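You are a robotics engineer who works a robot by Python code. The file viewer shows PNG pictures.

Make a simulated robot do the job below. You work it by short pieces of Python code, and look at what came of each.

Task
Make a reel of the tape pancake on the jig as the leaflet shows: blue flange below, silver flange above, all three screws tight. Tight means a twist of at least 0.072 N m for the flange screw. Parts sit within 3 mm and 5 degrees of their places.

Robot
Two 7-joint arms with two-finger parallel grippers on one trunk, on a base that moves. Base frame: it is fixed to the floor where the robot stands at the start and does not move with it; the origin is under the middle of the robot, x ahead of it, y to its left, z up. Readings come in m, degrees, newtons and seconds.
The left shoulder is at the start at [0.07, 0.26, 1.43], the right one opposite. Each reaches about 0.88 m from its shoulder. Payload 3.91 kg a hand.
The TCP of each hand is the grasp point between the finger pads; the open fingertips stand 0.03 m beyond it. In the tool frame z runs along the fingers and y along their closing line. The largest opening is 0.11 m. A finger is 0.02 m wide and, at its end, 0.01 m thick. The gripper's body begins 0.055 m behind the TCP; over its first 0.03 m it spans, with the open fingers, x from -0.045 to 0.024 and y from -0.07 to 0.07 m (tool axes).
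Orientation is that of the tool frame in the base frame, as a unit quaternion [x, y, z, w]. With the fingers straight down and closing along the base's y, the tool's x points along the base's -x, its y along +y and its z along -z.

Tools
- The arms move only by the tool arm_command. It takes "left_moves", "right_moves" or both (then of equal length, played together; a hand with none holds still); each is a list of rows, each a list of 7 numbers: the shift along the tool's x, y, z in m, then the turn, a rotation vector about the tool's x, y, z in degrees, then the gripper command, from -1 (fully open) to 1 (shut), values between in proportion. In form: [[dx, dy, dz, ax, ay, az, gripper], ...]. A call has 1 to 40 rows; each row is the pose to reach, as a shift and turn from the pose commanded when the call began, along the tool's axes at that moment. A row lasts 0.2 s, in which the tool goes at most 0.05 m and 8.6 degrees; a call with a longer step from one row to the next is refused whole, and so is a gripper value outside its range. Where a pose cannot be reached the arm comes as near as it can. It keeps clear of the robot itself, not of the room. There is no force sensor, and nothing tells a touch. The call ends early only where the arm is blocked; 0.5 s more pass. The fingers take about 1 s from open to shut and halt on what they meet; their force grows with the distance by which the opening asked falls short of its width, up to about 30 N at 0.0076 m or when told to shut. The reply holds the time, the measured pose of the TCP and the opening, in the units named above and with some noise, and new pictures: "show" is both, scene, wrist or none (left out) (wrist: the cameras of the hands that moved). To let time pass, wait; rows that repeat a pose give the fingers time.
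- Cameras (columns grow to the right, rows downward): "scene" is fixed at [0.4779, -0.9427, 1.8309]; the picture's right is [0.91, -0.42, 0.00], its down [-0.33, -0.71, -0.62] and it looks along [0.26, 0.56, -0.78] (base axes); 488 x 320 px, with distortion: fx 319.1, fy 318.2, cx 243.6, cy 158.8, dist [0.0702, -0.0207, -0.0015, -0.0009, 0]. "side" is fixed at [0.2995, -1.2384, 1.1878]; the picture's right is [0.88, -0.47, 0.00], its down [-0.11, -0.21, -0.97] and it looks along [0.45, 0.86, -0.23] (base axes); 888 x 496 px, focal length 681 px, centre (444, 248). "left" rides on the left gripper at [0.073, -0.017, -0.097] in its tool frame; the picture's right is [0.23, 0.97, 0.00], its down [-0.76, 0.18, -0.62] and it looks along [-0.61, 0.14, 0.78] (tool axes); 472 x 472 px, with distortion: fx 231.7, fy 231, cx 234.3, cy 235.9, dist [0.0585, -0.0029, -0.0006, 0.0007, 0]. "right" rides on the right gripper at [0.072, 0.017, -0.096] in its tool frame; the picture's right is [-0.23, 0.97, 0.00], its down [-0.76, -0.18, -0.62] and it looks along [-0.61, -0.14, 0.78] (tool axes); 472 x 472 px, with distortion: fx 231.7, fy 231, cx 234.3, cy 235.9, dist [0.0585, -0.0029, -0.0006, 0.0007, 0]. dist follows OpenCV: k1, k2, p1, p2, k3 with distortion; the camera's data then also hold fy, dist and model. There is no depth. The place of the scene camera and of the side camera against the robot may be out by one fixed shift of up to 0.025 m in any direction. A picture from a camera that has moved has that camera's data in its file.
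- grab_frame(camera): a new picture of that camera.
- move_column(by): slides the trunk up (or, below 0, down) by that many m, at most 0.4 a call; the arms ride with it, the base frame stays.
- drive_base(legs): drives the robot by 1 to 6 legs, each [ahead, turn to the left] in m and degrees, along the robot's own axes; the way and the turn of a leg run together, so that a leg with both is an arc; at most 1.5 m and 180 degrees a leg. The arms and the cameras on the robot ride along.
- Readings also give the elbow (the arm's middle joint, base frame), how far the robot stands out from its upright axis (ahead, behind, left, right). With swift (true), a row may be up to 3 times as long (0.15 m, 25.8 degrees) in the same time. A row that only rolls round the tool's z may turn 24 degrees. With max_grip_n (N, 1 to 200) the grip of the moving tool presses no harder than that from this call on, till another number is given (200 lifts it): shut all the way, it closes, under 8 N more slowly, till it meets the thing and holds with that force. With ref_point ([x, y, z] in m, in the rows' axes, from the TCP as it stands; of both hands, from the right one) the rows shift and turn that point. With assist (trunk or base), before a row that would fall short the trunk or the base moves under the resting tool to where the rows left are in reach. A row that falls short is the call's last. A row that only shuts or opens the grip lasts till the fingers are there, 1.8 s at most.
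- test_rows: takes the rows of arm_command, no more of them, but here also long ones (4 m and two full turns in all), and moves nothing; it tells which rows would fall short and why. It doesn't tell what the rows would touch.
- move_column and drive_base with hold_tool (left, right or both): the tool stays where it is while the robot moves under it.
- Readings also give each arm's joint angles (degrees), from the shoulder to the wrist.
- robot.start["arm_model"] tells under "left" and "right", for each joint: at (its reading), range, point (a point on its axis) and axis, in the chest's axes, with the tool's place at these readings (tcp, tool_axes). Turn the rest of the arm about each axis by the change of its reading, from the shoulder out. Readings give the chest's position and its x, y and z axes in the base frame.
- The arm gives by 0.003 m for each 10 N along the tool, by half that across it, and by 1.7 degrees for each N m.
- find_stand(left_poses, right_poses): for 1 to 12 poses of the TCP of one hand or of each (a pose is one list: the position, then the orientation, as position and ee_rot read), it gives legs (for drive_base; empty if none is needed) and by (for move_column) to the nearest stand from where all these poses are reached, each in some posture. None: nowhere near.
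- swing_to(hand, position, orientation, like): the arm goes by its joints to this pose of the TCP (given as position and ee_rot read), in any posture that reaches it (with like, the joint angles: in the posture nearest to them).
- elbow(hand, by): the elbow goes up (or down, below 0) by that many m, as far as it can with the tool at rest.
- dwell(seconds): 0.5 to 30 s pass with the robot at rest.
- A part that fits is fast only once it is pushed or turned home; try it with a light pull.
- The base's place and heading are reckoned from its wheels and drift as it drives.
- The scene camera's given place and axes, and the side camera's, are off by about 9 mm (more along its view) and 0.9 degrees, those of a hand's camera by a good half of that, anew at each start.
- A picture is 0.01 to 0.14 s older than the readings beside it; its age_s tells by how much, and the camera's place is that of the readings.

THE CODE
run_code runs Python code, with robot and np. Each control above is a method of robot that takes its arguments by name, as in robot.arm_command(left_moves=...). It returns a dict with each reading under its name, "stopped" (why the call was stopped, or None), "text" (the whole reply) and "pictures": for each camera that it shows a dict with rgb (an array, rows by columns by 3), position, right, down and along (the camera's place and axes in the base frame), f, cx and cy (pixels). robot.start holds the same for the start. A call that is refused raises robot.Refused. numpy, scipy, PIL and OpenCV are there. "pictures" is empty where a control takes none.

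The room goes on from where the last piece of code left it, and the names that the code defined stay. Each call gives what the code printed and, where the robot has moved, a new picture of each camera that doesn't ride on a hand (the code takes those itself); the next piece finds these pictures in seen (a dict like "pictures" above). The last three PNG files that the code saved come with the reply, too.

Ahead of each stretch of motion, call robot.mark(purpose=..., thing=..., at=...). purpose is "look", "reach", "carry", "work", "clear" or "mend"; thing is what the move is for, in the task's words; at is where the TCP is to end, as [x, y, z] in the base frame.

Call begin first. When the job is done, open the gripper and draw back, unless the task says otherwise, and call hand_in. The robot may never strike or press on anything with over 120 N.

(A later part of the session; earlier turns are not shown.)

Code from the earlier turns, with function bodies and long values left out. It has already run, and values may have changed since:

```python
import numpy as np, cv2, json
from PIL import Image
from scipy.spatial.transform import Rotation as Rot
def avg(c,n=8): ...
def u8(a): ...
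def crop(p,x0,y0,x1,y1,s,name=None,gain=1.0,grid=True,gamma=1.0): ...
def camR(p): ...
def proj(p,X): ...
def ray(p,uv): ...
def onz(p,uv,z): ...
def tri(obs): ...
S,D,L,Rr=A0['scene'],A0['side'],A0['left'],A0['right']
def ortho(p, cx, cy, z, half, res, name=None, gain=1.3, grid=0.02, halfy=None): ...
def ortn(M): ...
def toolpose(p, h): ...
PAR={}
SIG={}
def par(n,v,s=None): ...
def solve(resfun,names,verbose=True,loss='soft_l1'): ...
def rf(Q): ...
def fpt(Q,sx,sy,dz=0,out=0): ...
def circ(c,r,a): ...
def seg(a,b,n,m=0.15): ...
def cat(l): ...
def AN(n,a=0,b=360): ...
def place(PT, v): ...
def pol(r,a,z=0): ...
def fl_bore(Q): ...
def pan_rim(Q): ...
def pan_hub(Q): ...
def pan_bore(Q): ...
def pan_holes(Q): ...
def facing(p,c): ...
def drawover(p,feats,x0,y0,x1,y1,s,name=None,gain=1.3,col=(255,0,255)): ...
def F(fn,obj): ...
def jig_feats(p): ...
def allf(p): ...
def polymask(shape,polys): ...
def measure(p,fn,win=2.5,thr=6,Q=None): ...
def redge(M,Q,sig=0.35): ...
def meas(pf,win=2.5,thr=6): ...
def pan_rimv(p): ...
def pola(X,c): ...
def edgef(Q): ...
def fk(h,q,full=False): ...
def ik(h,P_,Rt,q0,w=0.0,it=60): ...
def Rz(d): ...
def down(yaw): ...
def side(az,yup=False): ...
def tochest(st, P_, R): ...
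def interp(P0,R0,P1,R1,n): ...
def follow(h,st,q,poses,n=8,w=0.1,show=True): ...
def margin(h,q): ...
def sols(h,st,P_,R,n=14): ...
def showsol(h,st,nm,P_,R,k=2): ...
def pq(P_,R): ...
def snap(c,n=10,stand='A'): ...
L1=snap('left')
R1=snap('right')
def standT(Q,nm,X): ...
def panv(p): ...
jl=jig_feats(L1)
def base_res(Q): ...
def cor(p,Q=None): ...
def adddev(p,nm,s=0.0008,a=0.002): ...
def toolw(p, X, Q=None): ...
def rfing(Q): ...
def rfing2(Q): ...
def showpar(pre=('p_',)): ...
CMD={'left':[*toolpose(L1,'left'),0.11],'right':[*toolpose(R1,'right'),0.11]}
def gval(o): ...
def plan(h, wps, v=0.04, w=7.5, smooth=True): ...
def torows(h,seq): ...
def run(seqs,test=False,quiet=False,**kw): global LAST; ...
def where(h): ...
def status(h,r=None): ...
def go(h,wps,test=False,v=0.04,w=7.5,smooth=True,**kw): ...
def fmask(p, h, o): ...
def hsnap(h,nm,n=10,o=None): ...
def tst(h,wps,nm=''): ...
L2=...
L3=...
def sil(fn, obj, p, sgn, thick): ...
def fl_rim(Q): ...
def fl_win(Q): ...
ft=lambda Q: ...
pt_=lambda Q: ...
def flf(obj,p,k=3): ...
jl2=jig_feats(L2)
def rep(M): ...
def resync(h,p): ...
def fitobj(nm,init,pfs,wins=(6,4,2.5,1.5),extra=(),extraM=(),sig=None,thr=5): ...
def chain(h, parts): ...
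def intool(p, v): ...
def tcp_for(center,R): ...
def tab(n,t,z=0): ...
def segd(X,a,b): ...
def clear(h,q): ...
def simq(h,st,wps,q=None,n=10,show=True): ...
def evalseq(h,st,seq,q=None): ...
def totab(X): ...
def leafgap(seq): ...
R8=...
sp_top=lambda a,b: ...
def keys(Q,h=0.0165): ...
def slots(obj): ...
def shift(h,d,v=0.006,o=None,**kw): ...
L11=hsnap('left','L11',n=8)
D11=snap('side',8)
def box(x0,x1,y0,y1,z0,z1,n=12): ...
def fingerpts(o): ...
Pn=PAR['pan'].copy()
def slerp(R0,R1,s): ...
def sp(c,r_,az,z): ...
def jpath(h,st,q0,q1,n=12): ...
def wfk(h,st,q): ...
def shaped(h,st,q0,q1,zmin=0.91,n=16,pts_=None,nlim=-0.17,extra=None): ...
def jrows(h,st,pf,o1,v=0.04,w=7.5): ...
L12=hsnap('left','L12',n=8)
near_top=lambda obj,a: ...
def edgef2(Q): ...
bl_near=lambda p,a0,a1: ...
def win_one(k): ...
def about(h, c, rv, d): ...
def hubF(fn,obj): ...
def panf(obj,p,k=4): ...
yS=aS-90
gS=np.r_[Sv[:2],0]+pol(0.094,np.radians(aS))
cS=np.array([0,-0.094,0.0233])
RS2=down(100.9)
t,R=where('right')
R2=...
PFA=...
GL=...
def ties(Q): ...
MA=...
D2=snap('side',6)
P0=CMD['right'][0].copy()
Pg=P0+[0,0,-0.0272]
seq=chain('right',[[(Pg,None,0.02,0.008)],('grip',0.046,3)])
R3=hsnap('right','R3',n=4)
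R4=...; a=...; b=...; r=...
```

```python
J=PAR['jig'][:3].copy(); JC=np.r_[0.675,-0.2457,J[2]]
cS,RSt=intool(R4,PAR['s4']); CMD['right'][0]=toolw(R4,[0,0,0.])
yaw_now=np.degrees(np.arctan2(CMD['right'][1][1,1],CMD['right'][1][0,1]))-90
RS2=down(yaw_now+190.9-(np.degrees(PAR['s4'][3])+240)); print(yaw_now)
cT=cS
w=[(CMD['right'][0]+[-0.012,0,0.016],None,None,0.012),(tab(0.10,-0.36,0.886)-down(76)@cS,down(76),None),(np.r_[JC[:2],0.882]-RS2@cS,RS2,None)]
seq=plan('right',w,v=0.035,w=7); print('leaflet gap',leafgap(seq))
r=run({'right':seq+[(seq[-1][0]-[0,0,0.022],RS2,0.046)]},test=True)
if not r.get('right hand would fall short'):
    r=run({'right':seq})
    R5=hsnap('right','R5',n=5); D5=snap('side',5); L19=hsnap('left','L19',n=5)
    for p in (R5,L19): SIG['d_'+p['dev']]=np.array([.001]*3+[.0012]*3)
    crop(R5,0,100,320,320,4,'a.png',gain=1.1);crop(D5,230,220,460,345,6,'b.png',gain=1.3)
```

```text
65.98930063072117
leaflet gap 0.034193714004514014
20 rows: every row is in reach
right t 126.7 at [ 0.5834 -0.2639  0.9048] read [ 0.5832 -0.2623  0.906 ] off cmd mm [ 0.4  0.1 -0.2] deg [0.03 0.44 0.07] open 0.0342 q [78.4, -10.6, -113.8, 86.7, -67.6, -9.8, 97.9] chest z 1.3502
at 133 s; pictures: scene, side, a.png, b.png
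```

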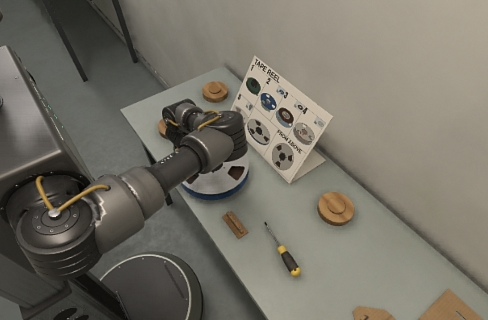

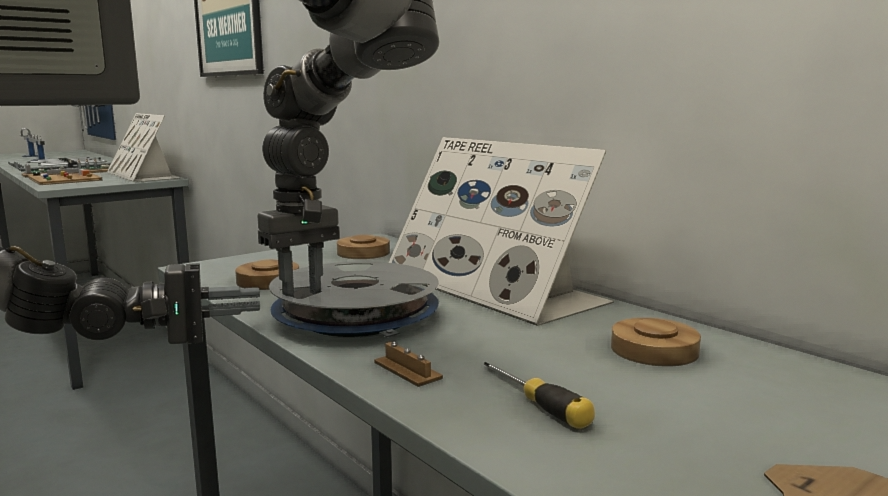

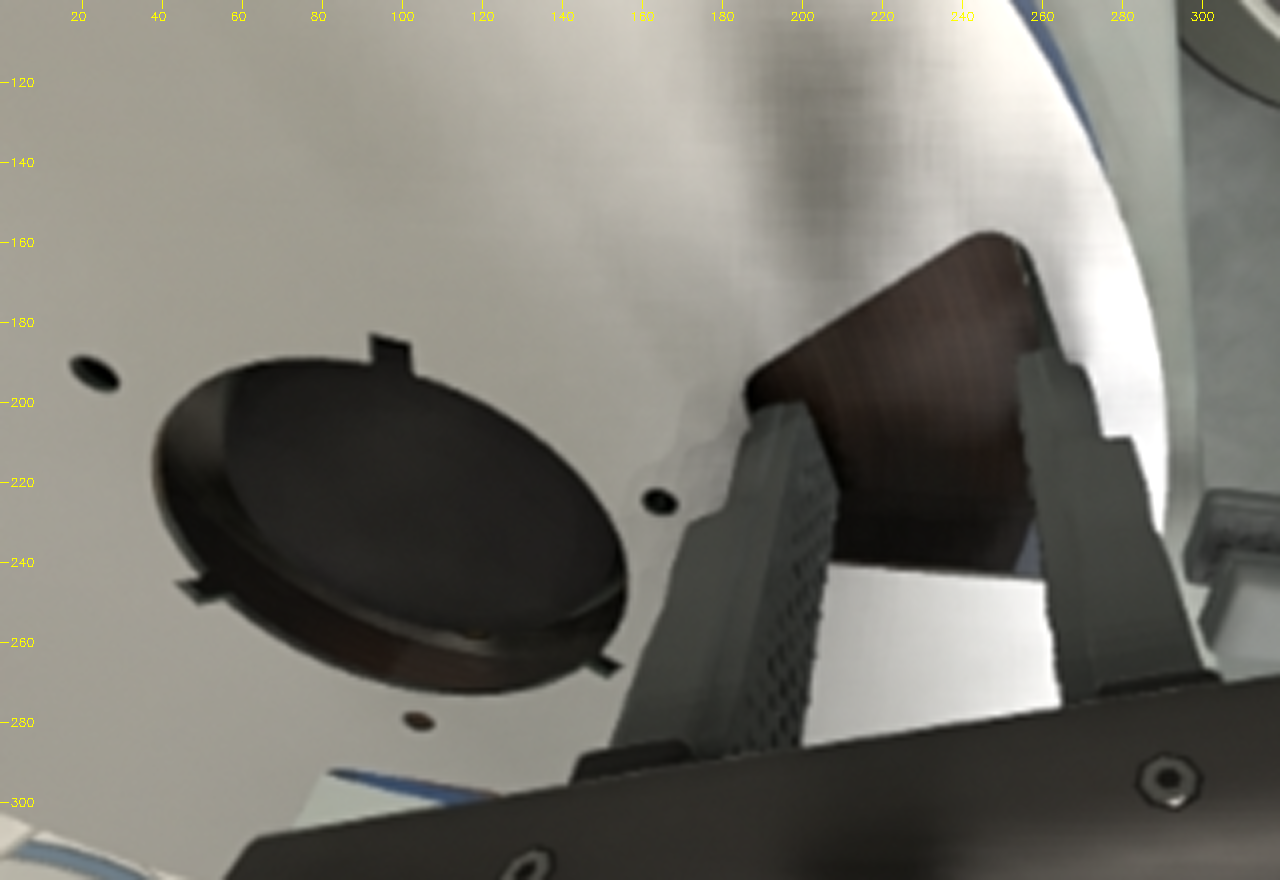

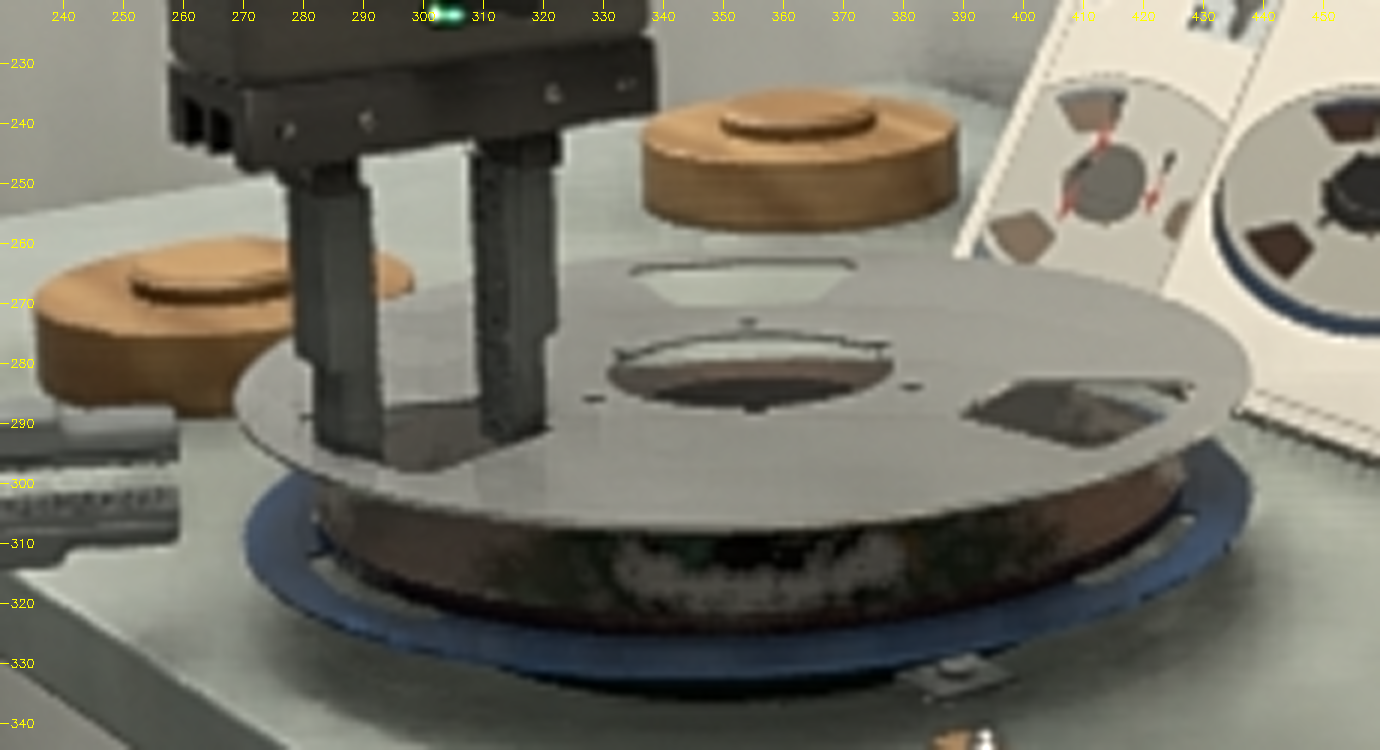

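```python
D5['mask']=polymask(D5['rgb'].shape,[[(255,200),(340,200),(340,245),(325,245),(323,296),(306,296),(306,250),(294,250),(296,299),(279,297),(275,250),(255,246)]])
S5=snap('scene',5); S5['mask']=1-polymask(S5['rgb'].shape,[[(183,187),(215,168),(248,161),(255,175),(235,205),(190,205)]])
fa=facing(R5,J)
M=fitobj('s5',[JC[0],JC[1],0.882,np.radians(70.9),0,0],[(R5,flf('s5',R5)+[sp_top(fa+70,fa+260),bl_near(R5,215,255)]),(D5,flf('s5',D5)),(S5,flf('s5',S5,2))],wins=(4,3,2,1.5),extra=('d_R5',),thr=3)
print('flange - jig mm',(PAR['s5'][:3]-JC)*1e3); print(toolw(R5,[0,0,0.]),CMD['right'][0],intool(R5,PAR['s5'])[0])
c=PAR['s5'][:3].copy(); d=np.r_[JC[:2]-c[:2],0]
if np.linalg.norm(d)<0.004:
    Pa,Ra=about('right',c,[0,0,70.9-np.degrees(PAR['s5'][3])],d+[0,0,-0.004])
    r=go('right',[(Pa,Ra,None),(Pa+[0,0,0.8672-c[2]+0.004],None,None)],v=0.004)
    R6=hsnap('right','R6',n=5); D6=snap('side',5); SIG['d_R6']=np.array([.001]*3+[.0012]*3)
    D6['mask']=polymask(D6['rgb'].shape,[[(255,200),(342,200),(342,255),(326,255),(324,306),(306,306),(306,260),(295,260),(297,309),(279,307),(275,260),(255,256)]])
    M=fitobj('s6',[JC[0],JC[1],0.8672,np.radians(70.9),0,0],[(R6,flf('s6',R6)+[sp_top(0,360)]),(D6,flf('s6',D6,2))],wins=(3,2,1.5),extra=('d_R6',),thr=3)
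    print('flange - jig mm',(PAR['s6'][:3]-JC)*1e3); print(toolw(R6,[0,0,0.]),CMD['right'][0],intool(R6,PAR['s6'])[0])
    drawover(R6,flf('s6',R6)+[sp_top(0,360),keys,slots('s6')],10,165,190,295,7,'a.png',gain=1.4)
```

```text
s5 [ 0.6745 -0.2472  0.8819] [70.93  0.12  0.54] [('d_R5', array([-0.0008, -0.0012,  0.0007, -0.0008,  0.0009,  0.0001]))]
R5 28 -0.11 0.18; R5 15 0.01 0.06; R5 30 -0.02 0.18; R5 15 -0.50 0.82; R5 31 0.15 0.40; side 128 -0.03 0.25; side 55 0.13 0.30; side 30 0.31 0.33; scene 58 0.40 0.40; scene 31 0.27 0.42; 
flange - jig mm [-0.491  -1.4531 39.2188]
[ 0.5826 -0.2652  0.9054] [ 0.583 -0.264  0.905] [-0.0004 -0.0938  0.0228]
right t 139.2 at [ 0.5846 -0.2619  0.8925] read [ 0.5843 -0.2609  0.8922] off cmd mm [1.1 0.6 2.1] deg [-0.1   0.02 -0.25] open 0.0342 q [77.0, -11.2, -114.8, 84.3, -66.7, -10.4, 96.7] chest z 1.3495
s6 [ 0.6756 -0.2459  0.8685] [69.89 -0.12  0.34] [('d_R6', array([ 0.0003,  0.001 , -0.0014, -0.0002, -0.0004,  0.0006]))]
R6 23 -0.02 0.73; R6 14 -0.33 0.33; R6 13 0.18 1.12; R6 24 0.06 0.13; side 129 -0.04 0.23; side 55 0.33 0.45; 
flange - jig mm [ 0.6413 -0.2257 25.8198]
[ 0.5849 -0.2609  0.8909] [ 0.5835 -0.2625  0.8904] [ 0.0018 -0.0919  0.0224]
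at 143 s; pictures: scene, side, a.png
```

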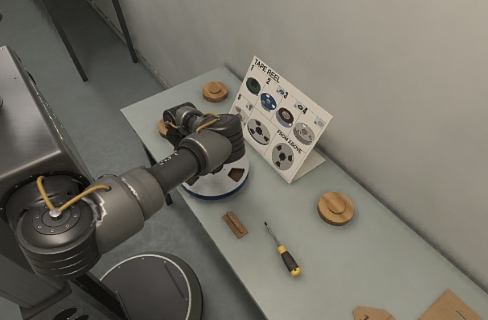

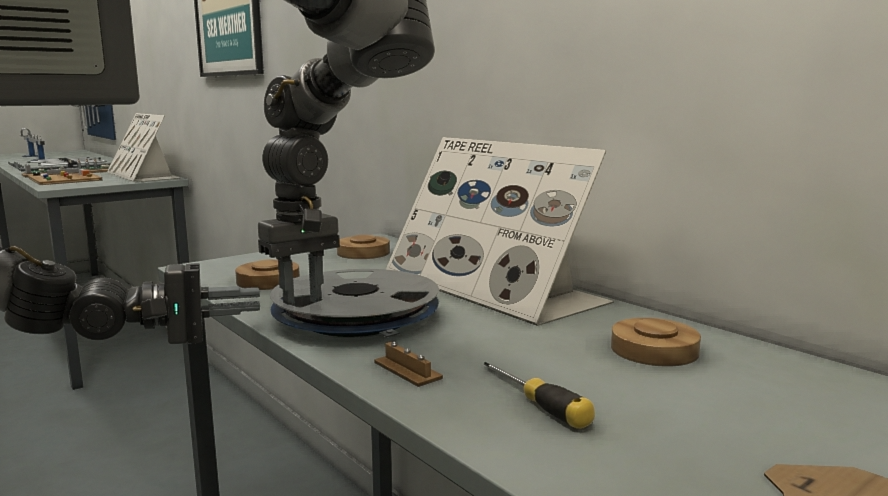

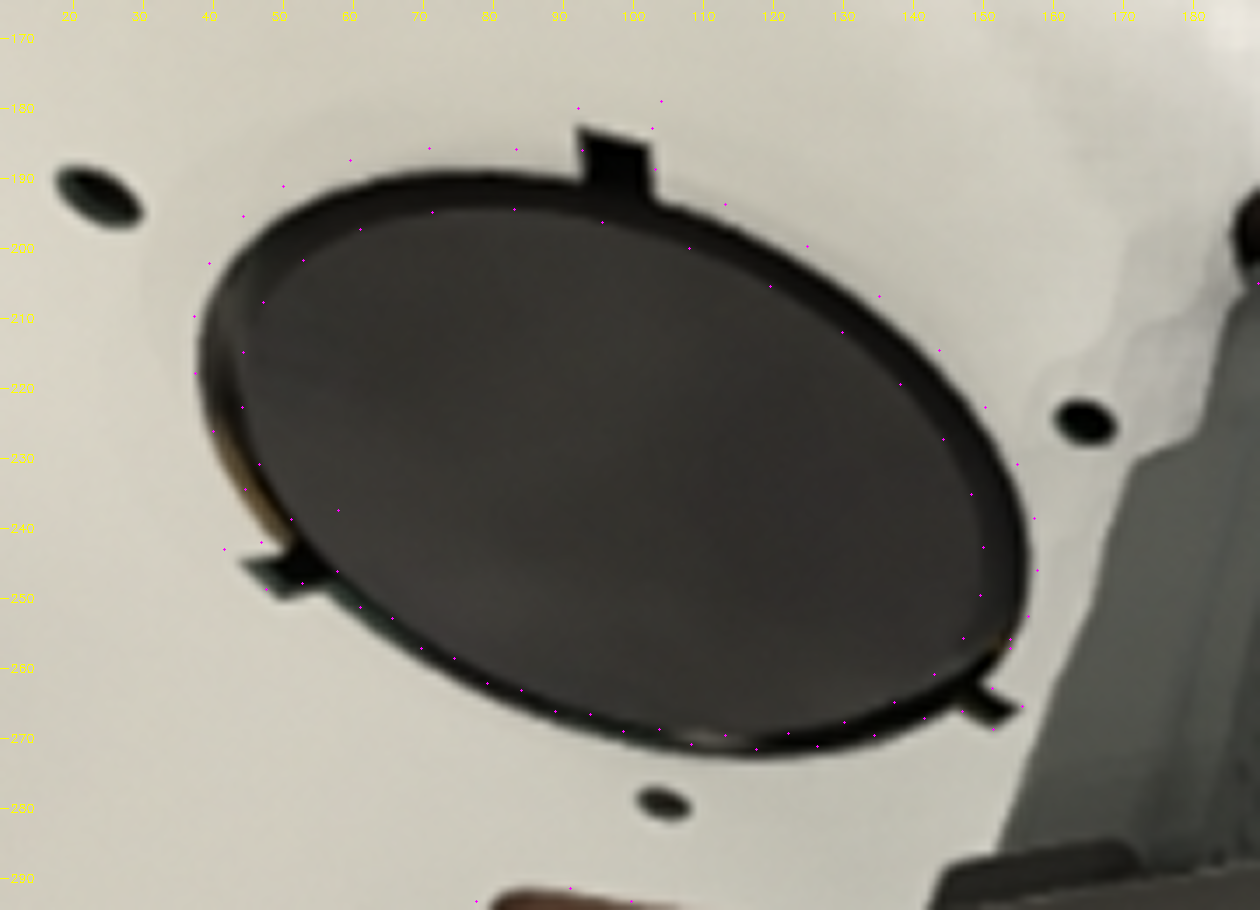

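```python
def carried(p_old,v,p_new):
    c,R=intool(p_old,v); o=toolw(p_new,[0,0,0.]); Rt=(toolw(p_new,np.eye(3))-o).T; Rw=Rt@R
    z=Rw[:,2]; tilt=np.array([-z[1],z[0]]); Ry=Rot.from_rotvec([*tilt,0]).as_matrix().T@Rw
    return np.r_[o+Rt@c,np.arctan2(Ry[1,0],Ry[0,0]),tilt]
v6=carried(R5,PAR['s5'],R6)
M=fitobj('s6',v6,[(R6,flf('s6',R6)+[sp_top(0,360)]),(D6,flf('s6',D6,2))],wins=(2,1.5),extra=('d_R6',),thr=3)
print('flange - jig mm',(PAR['s6'][:3]-JC)*1e3); print(toolw(R6,[0,0,0.]),CMD['right'][0],intool(R6,PAR['s6'])[0])
```

```text
s6 [ 0.6769 -0.2436  0.8678] [70.52 -0.06  0.36] [('d_R6', array([ 0.0001,  0.0009, -0.0012, -0.    ,  0.0002,  0.0004]))]
R6 28 -0.04 0.14; R6 15 0.03 0.08; R6 30 -0.05 0.32; R6 26 0.03 0.13; side 128 -0.08 0.23; side 55 0.36 0.40; 
flange - jig mm [ 1.8785  2.0638 25.0973]
[ 0.5848 -0.261   0.8912] [ 0.5835 -0.2625  0.8904] [-0.0003 -0.0938  0.0234]
at 143 s; pictures: none, as the robot has not moved
```

```python
L20=hsnap('left','L20',n=6); SIG['d_L20']=np.array([.001]*3+[.0012]*3); S6=snap('scene',6); S6['mask']=S5['mask']
# the left hand has not moved since L19: use the same pose for both
for k in ('position','right','down','along','tp','tR'): L20[k]=L19[k]
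L20['dev']='L19'
a_=facing(L19,J)
stat=lambda p:[bl_near(p,140,250),sil(lambda Q:circ([0,0,0],Q['pand'][0],AN(40,a_-60,a_+60)-Q['p18'][3]),'p18',p,1,pt_)]
a=drawover(L19,stat(L19)+flf('s5',L19,1)+[sp_top(0,360)],190,0,330,270,4,gain=1.5);b=drawover(L20,stat(L20)+flf('s6',L20,1)+[sp_top(0,360)],190,0,330,270,4,gain=1.5)
c=drawover(S6,flf('s6',S6,2),175,155,255,209,9,gain=1.2); c=np.vstack([c,np.zeros((a.shape[0]-c.shape[0],c.shape[1],3),np.uint8)])
Image.fromarray(np.hstack([a,b,c])).save('a.png')
```

```text
at 149 s; pictures: a.png
```

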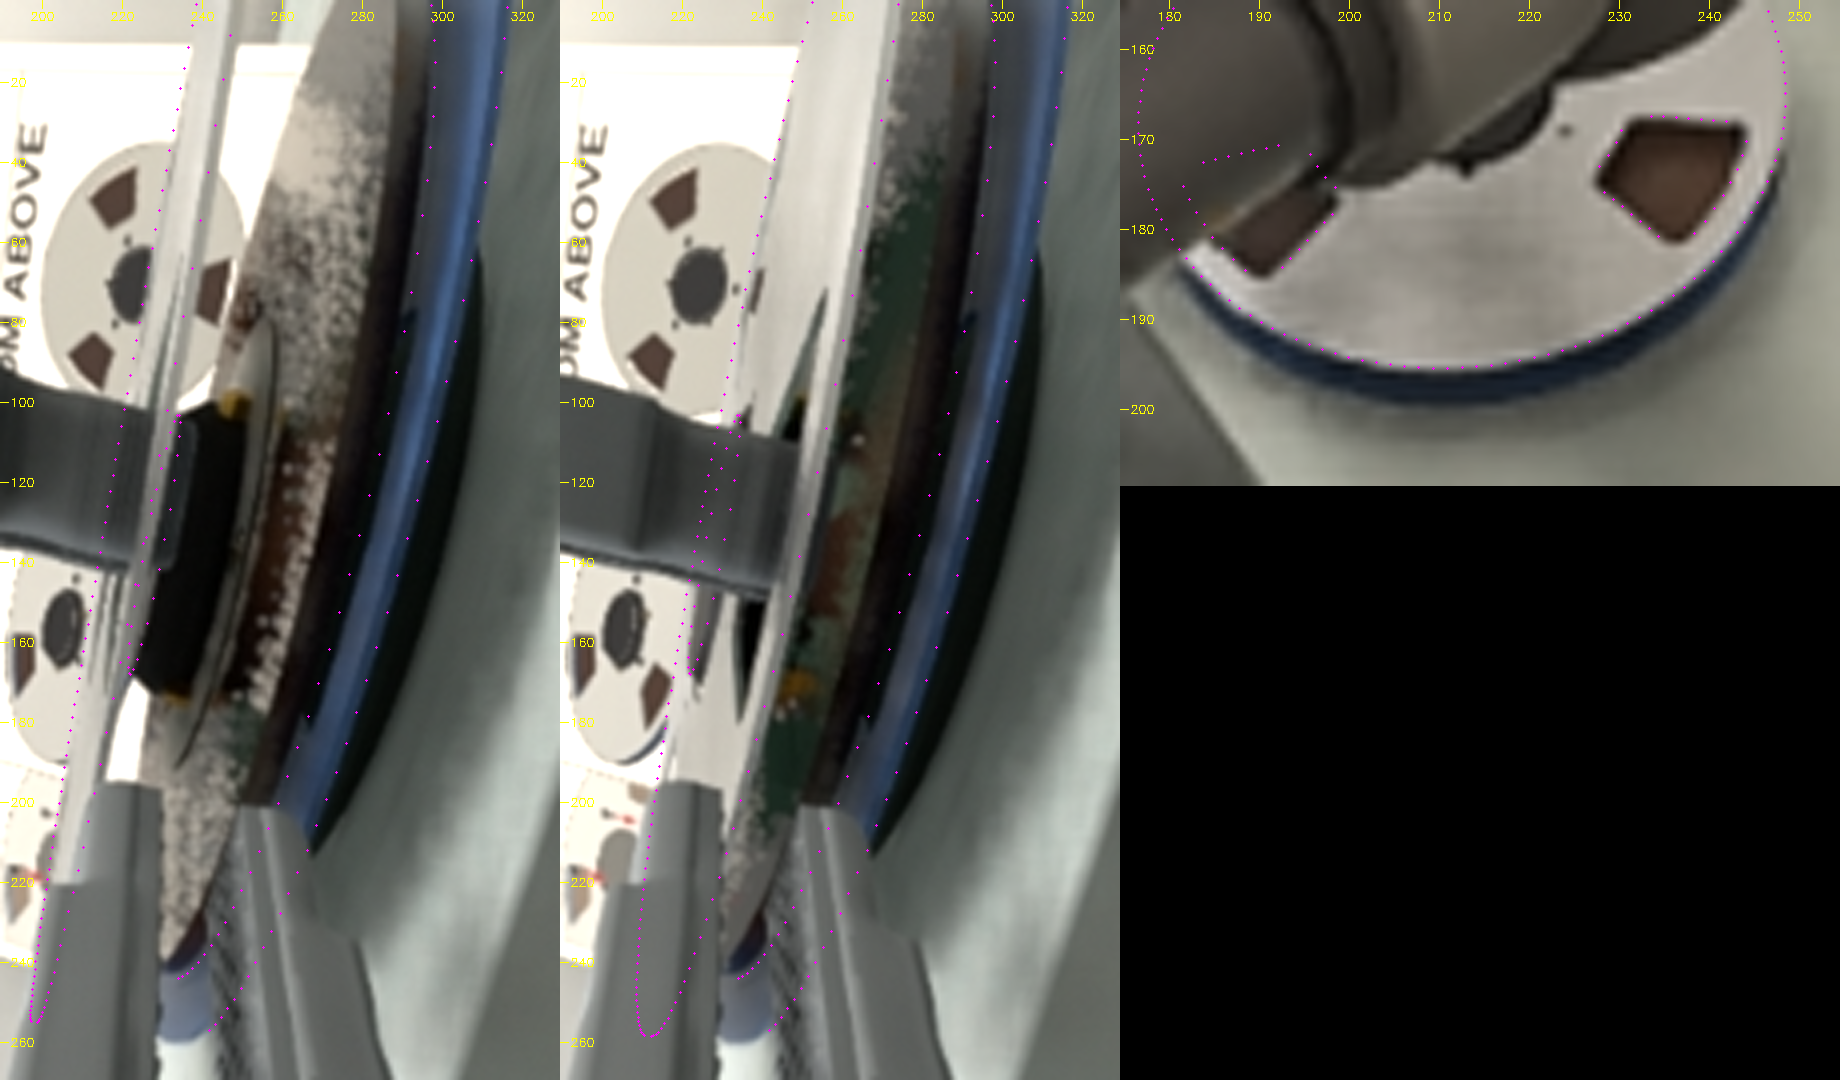

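```python
for w in (3,2,1.5):
    Mb=meas([(L19,stat(L19)+[near_top('p18',a_)]),(L20,stat(L20))],w,3); solve(lambda Q:redge(Mb,Q,0.6),['d_L19'],verbose=False,loss='cauchy')
rep(Mb); print(PAR['d_L19'])
L20['mask']=L20['mask']*polymask(L20['rgb'].shape,[[(180,92),(252,100),(250,152),(180,140)]])
S6['mask']=1-polymask(S6['rgb'].shape,[[(183,184),(200,177),(226,165),(248,160),(255,175),(235,205),(190,205)]])
M=fitobj('s6',PAR['s6'],[(R6,flf('s6',R6)+[sp_top(0,360)]),(D6,flf('s6',D6,2)),(S6,flf('s6',S6,2)),(L20,flf('s6',L20,1))],wins=(2.5,2,1.5),extra=('d_R6',),thr=3)
print('flange - jig mm',(PAR['s6'][:3]-PAR['jig'][:3])*1e3); print(toolw(R6,[0,0,0.]),CMD['right'][0],intool(R6,PAR['s6'])[0])
```

```text
L19 16 0.24 0.68; L19 17 0.06 0.14; L19 25 -0.10 0.13; L19 13 0.29 0.59; L19 19 -0.17 0.20; 
[-0.0008  0.0003 -0.001   0.0005 -0.0004  0.0001]
s6 [ 0.6768 -0.2437  0.8677] [70.51 -0.03  0.42] [('d_R6', array([ 0.0001,  0.0008, -0.0011, -0.0001,  0.0004,  0.0002]))]
R6 28 -0.05 0.14; R6 15 0.02 0.07; R6 30 0.00 0.40; R6 25 -0.03 0.17; side 128 -0.10 0.21; side 55 0.36 0.45; scene 63 -0.12 0.14; scene 35 0.07 0.09; L19 40 0.21 0.41; 
flange - jig mm [ 1.4819  2.5246 25.0619]
[ 0.5847 -0.2611  0.8912] [ 0.5835 -0.2625  0.8904] [-0.0003 -0.0938  0.0234]
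at 149 s; pictures: none, as the robot has not moved
```

```python
c=PAR['s6'][:3].copy()
Pa,Ra=about('right',c,[0,-0.3,0.35],[-0.0015,-0.0019,-0.0005])
r=go('right',[(Pa,Ra,None),(Pa+[0,0,0.8606-c[2]+0.0005],None,None)],v=0.0017)
R7=hsnap('right','R7',n=5); D7b=snap('side',5); S7=snap('scene',5); SIG['d_R7']=np.array([.001]*3+[.0012]*3)
D7b['mask']=polymask(D7b['rgb'].shape,[[(255,200),(342,200),(342,259),(326,259),(324,310),(306,310),(306,264),(295,264),(297,313),(279,311),(275,264),(255,260)],[(332,280),(380,280),(380,296),(332,296)]]); S7['mask']=S6['mask']
M=fitobj('s7',carried(R6,PAR['s6'],R7),[(R7,flf('s7',R7)+[sp_top(0,360)]),(D7b,flf('s7',D7b,2)),(S7,flf('s7',S7,2))],wins=(2.5,2,1.5),extra=('d_R7',),thr=3)
print('flange - jig mm',(PAR['s7'][:3]-JC)*1e3); print(toolw(R7,[0,0,0.]),CMD['right'][0],intool(R7,PAR['s7'])[0])
drawover(R7,flf('s7',R7)+[sp_top(0,360),slots('s7')],10,165,190,295,7,'a.png',gain=1.4);
```

```text
right t 153.0 at [ 0.5841 -0.2631  0.8834] read [ 0.5829 -0.2642  0.8834] off cmd mm [2.1 1.8 0.6] deg [-0.33  0.21 -0.1 ] open 0.0342 q [76.1, -11.4, -115.6, 83.8, -66.3, -11.2, 96.2] chest z 1.3504
s7 [ 0.6755 -0.2455  0.8594] [70.82 -0.62  0.19] [('d_R7', array([-0.0008, -0.0002, -0.0003,  0.0003, -0.0004,  0.0003]))]
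R7 27 -0.02 0.10; R7 15 -0.01 0.06; R7 16 0.21 0.22; R7 27 0.05 0.13; side 117 -0.08 0.26; side 43 0.39 0.52; scene 64 -0.07 0.09; scene 38 0.04 0.09; 
flange - jig mm [ 0.5025  0.2342 16.7264]
[ 0.5834 -0.2634  0.8831] [ 0.582  -0.2649  0.8828] [-0.     -0.0938  0.0237]
at 159 s; pictures: scene, side, a.png
```

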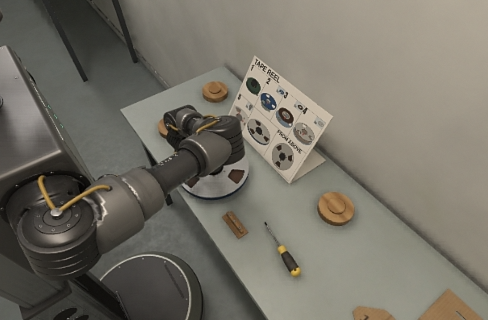

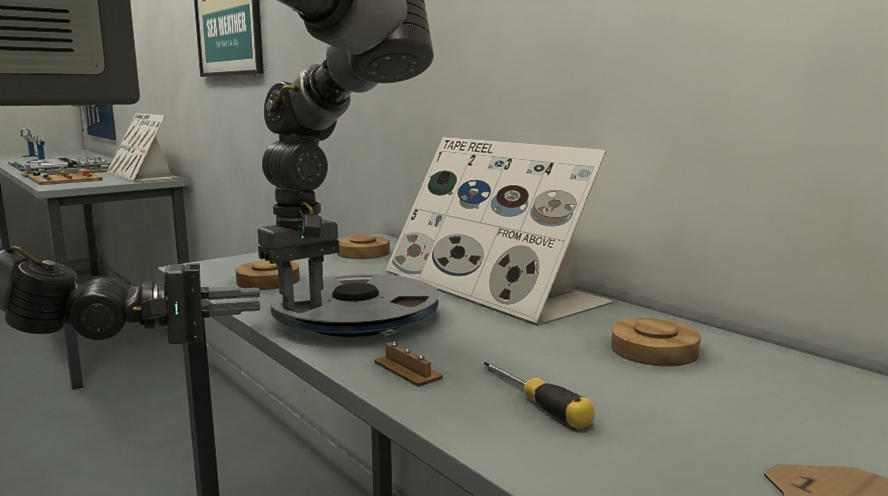

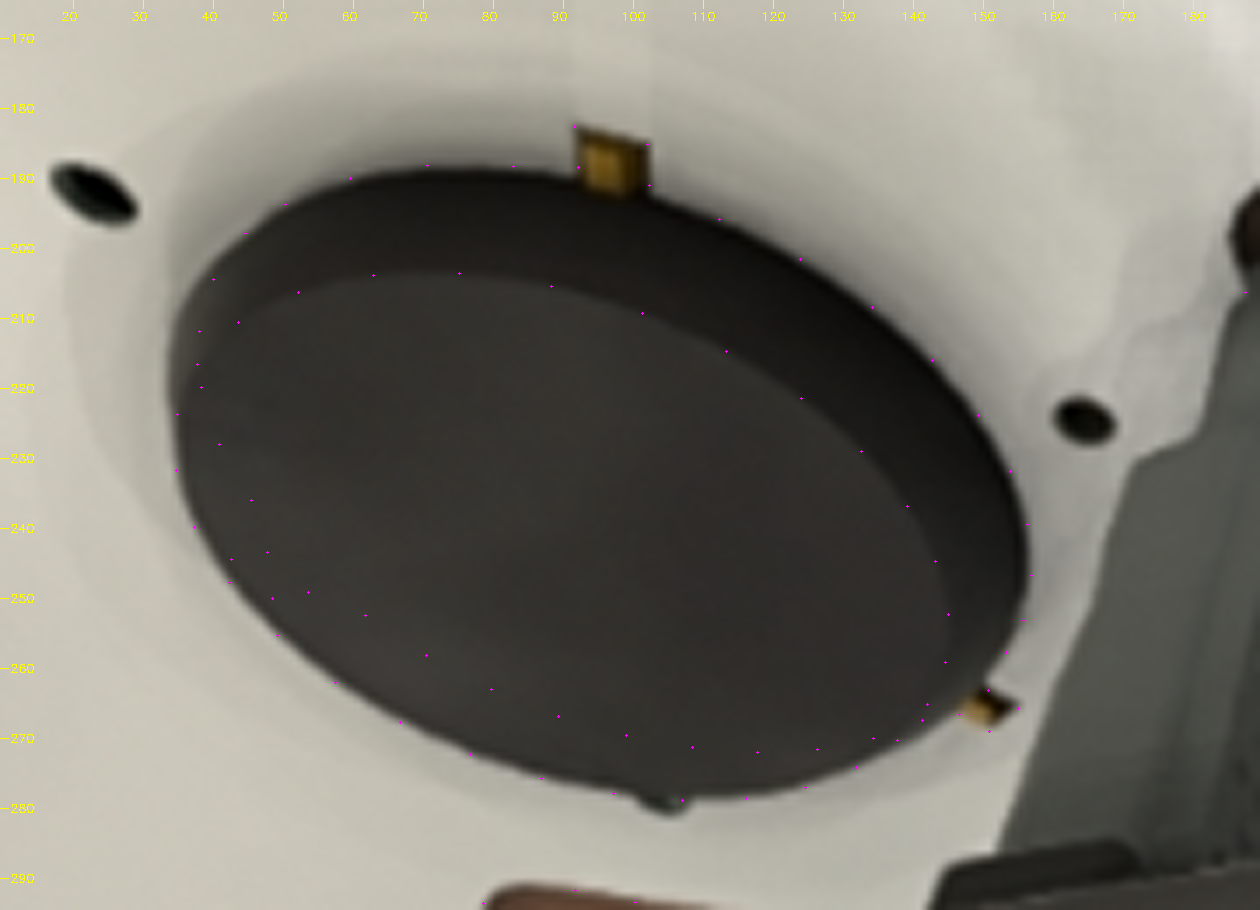

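```python
CMD['right'][0]=toolw(R7,[0,0,0.]); P0=CMD['right'][0].copy()
robot.mark(purpose='clear',thing='silver flange',at=[float(x) for x in P0+[0,0,0.04]])
seq=chain('right',[('grip',0.024,2),[(P0+[0,0,0.015],None,0.024,0.008),(P0+[0.003,-0.01,0.04],None,0.024,0.02)]])
r=run({'right':seq})
R9=hsnap('right','R9',n=8); D9b=snap('side',6); S9=snap('scene',6); SIG['d_R9']=np.array([.001]*3+[.0012]*3)
D9b['mask']=polymask(D9b['rgb'].shape,[[(255,180),(345,180),(345,240),(332,240),(330,288),(279,290),(255,240)],[(332,280),(380,280),(380,300),(332,300)]]); S9['mask']=S6['mask']
def fl_holes(Q): return cat([circ(pol(Q['hol'][0],k*2*np.pi/3),Q['hol'][1],AN(12)) for k in range(3)])
par('hol',[0.0476,0.0025],[.001,.001])
M=fitobj('top',np.r_[JC[:2],0.8555,np.radians(70.9),0,0],[(R9,flf('top',R9,2)+[sp_top(0,360),F(fl_holes,'top')]),(D9b,flf('top',D9b,2)),(S9,flf('top',S9,2))],wins=(4,3,2,1.5),extra=('d_R9','hol'),thr=3)
print('flange - jig mm',(PAR['top'][:3]-JC)*1e3)
drawover(R9,flf('top',R9,2)+[sp_top(0,360)],0,80,320,320,4,'a.png',gain=1.1); crop(D9b,250,260,460,400,6,'b.png',gain=1.3)
for k in ('s1','s2','s3'): print(PAR['p_'+k])
```

```text
right t 161.8 at [ 0.5862 -0.2746  0.9252] read [ 0.5863 -0.2734  0.9263] off cmd mm [-0.2 -1.2  2.1] deg [ 0.16  0.1  -0.11] open 0.0242 q [81.0, -8.9, -113.0, 91.7, -68.6, -9.8, 100.7] chest z 1.3505
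top [ 0.6754 -0.2459  0.8565] [70.8   0.11  0.2 ] [('d_R9', array([-0.0002,  0.0007, -0.0005,  0.0007, -0.0004,  0.0002])), ('hol', array([0.0476, 0.0028]))]
R9 43 0.02 0.09; R9 46 0.11 0.22; R9 26 -0.04 0.10; R9 36 0.03 0.16; side 111 -0.13 0.24; side 61 -0.02 0.36; scene 64 -0.01 0.06; scene 38 0.00 0.08; 
flange - jig mm [ 0.3641 -0.2228 13.799 ]
[ 0.654  -0.4499  0.848 ]
[ 0.6594 -0.4793  0.848 ]
[ 0.665  -0.5089  0.8478]
at 162 s; pictures: scene, side, a.png, b.png
```

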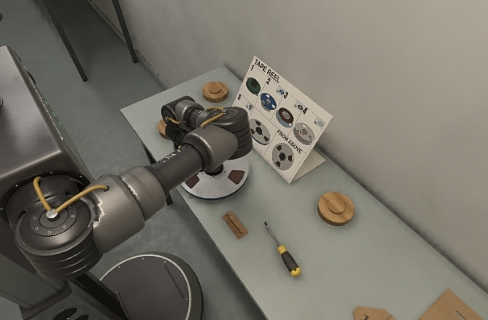

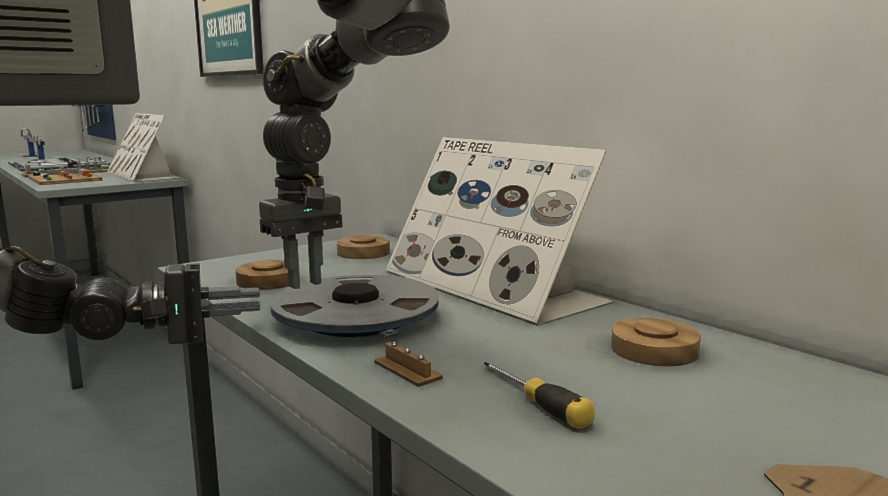

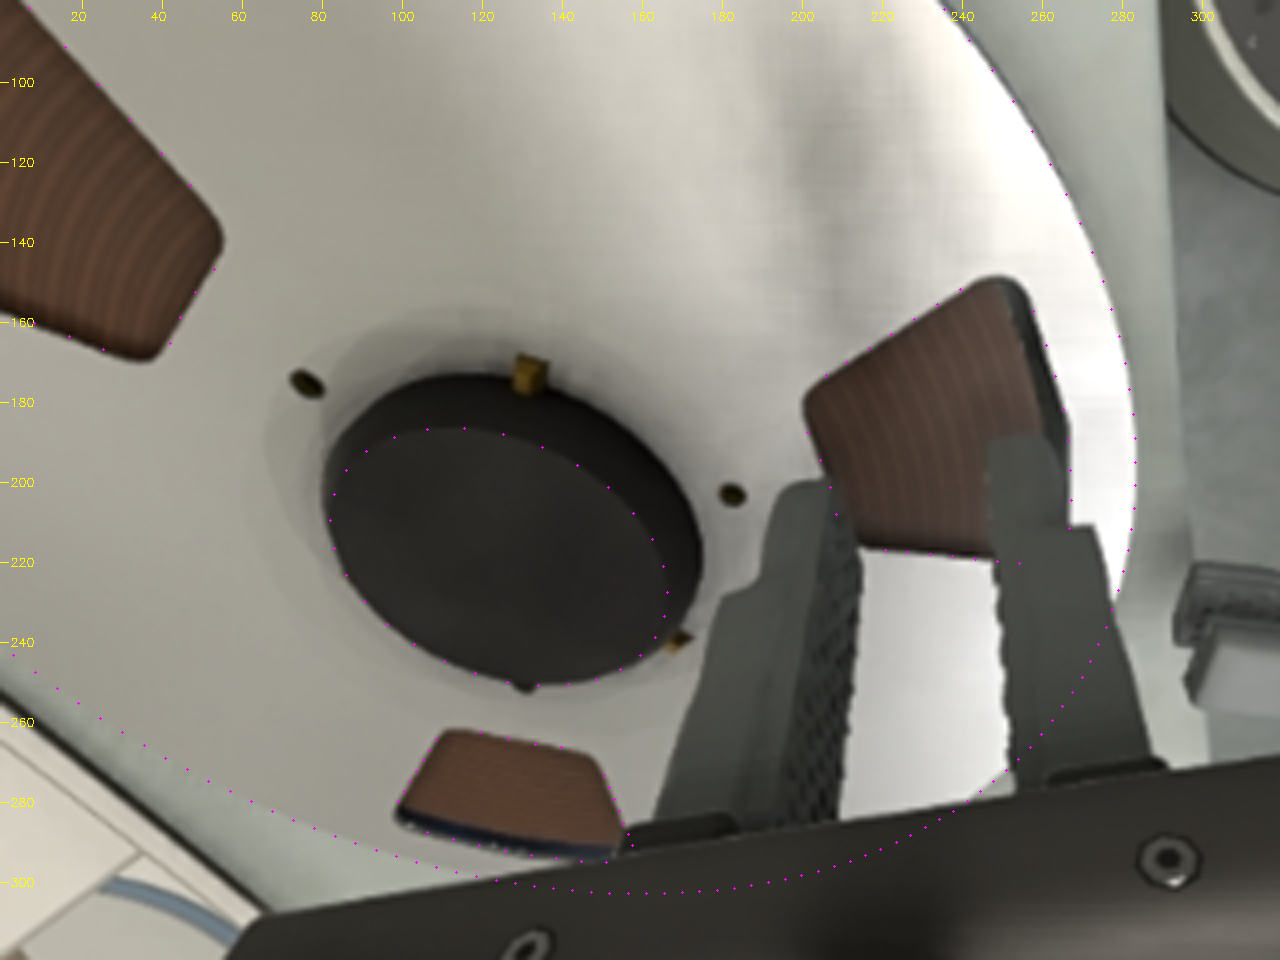

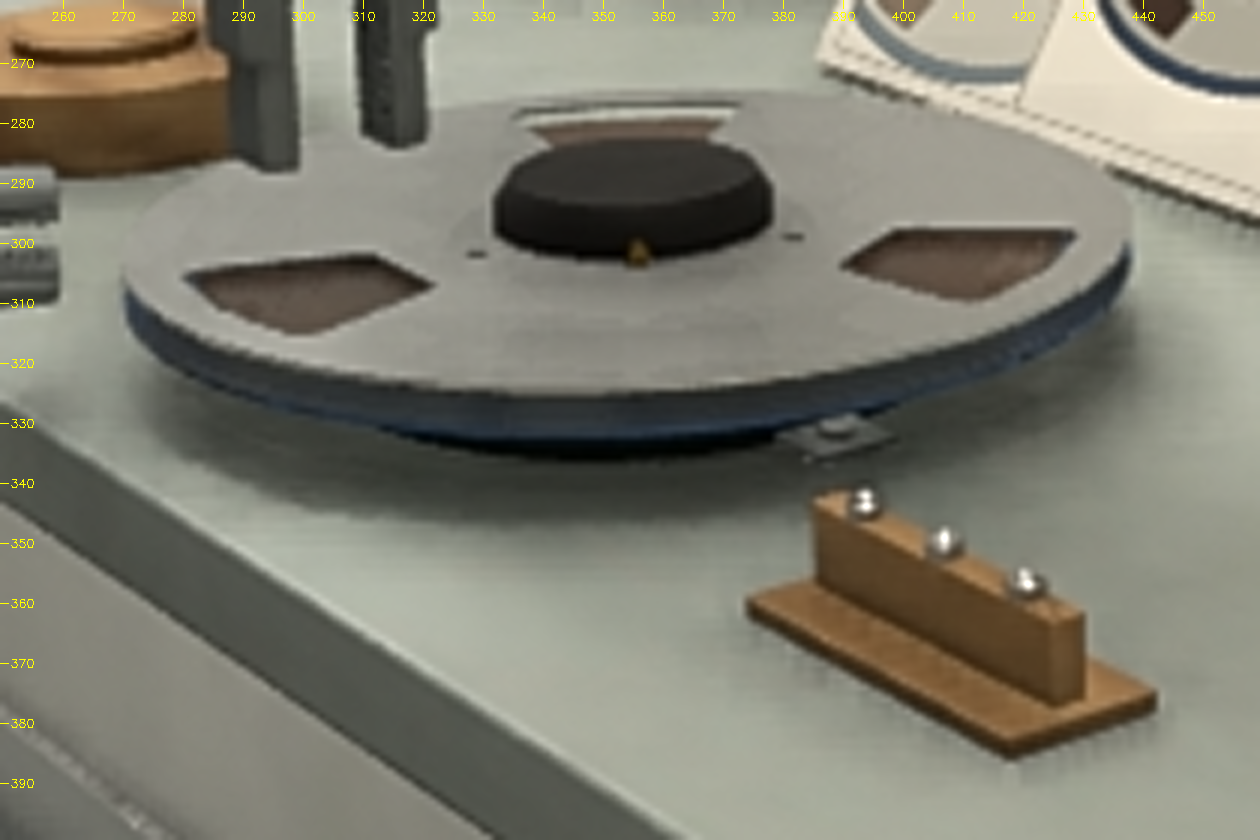

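```python
CMD['right'][0]=toolw(R9,[0,0,0.])
Rr_=down(100.9); s1=PAR['p_s1'].copy()
Pp=np.r_[s1[:2],0.894]-0.004*Rr_[:,0]
robot.mark(purpose='reach',thing='first screw',at=[float(Pp[0]),float(Pp[1]),0.875])
r=go('right',[(Pp+[-0.004,0.012,0.02],Rr_,0.02),(Pp,Rr_,0.02,0.012)],v=0.035)
R10=hsnap('right','R10',n=16); D10b=snap('side',8); SIG['d_R10']=np.array([.001]*3+[.0012]*3)
crop(R10,0,0,472,320,3,'a.png',gain=1.1); crop(R10,180,60,290,230,8,'b.png',gain=1.1); crop(D10b,365,300,455,390,12,'c.png',gain=1.3);
```

```text
right t 164.0 at [ 0.6529 -0.446   0.892 ] read [ 0.6528 -0.4453  0.8922] off cmd mm [-0.3  0.  -2. ] deg [-0.28 -0.02  0.16] open 0.0205 q [80.8, 16.9, -118.9, 103.2, -61.1, -15.5, 84.7] chest z 1.3489
at 164 s; pictures: scene, side, a.png, b.png, c.png
```

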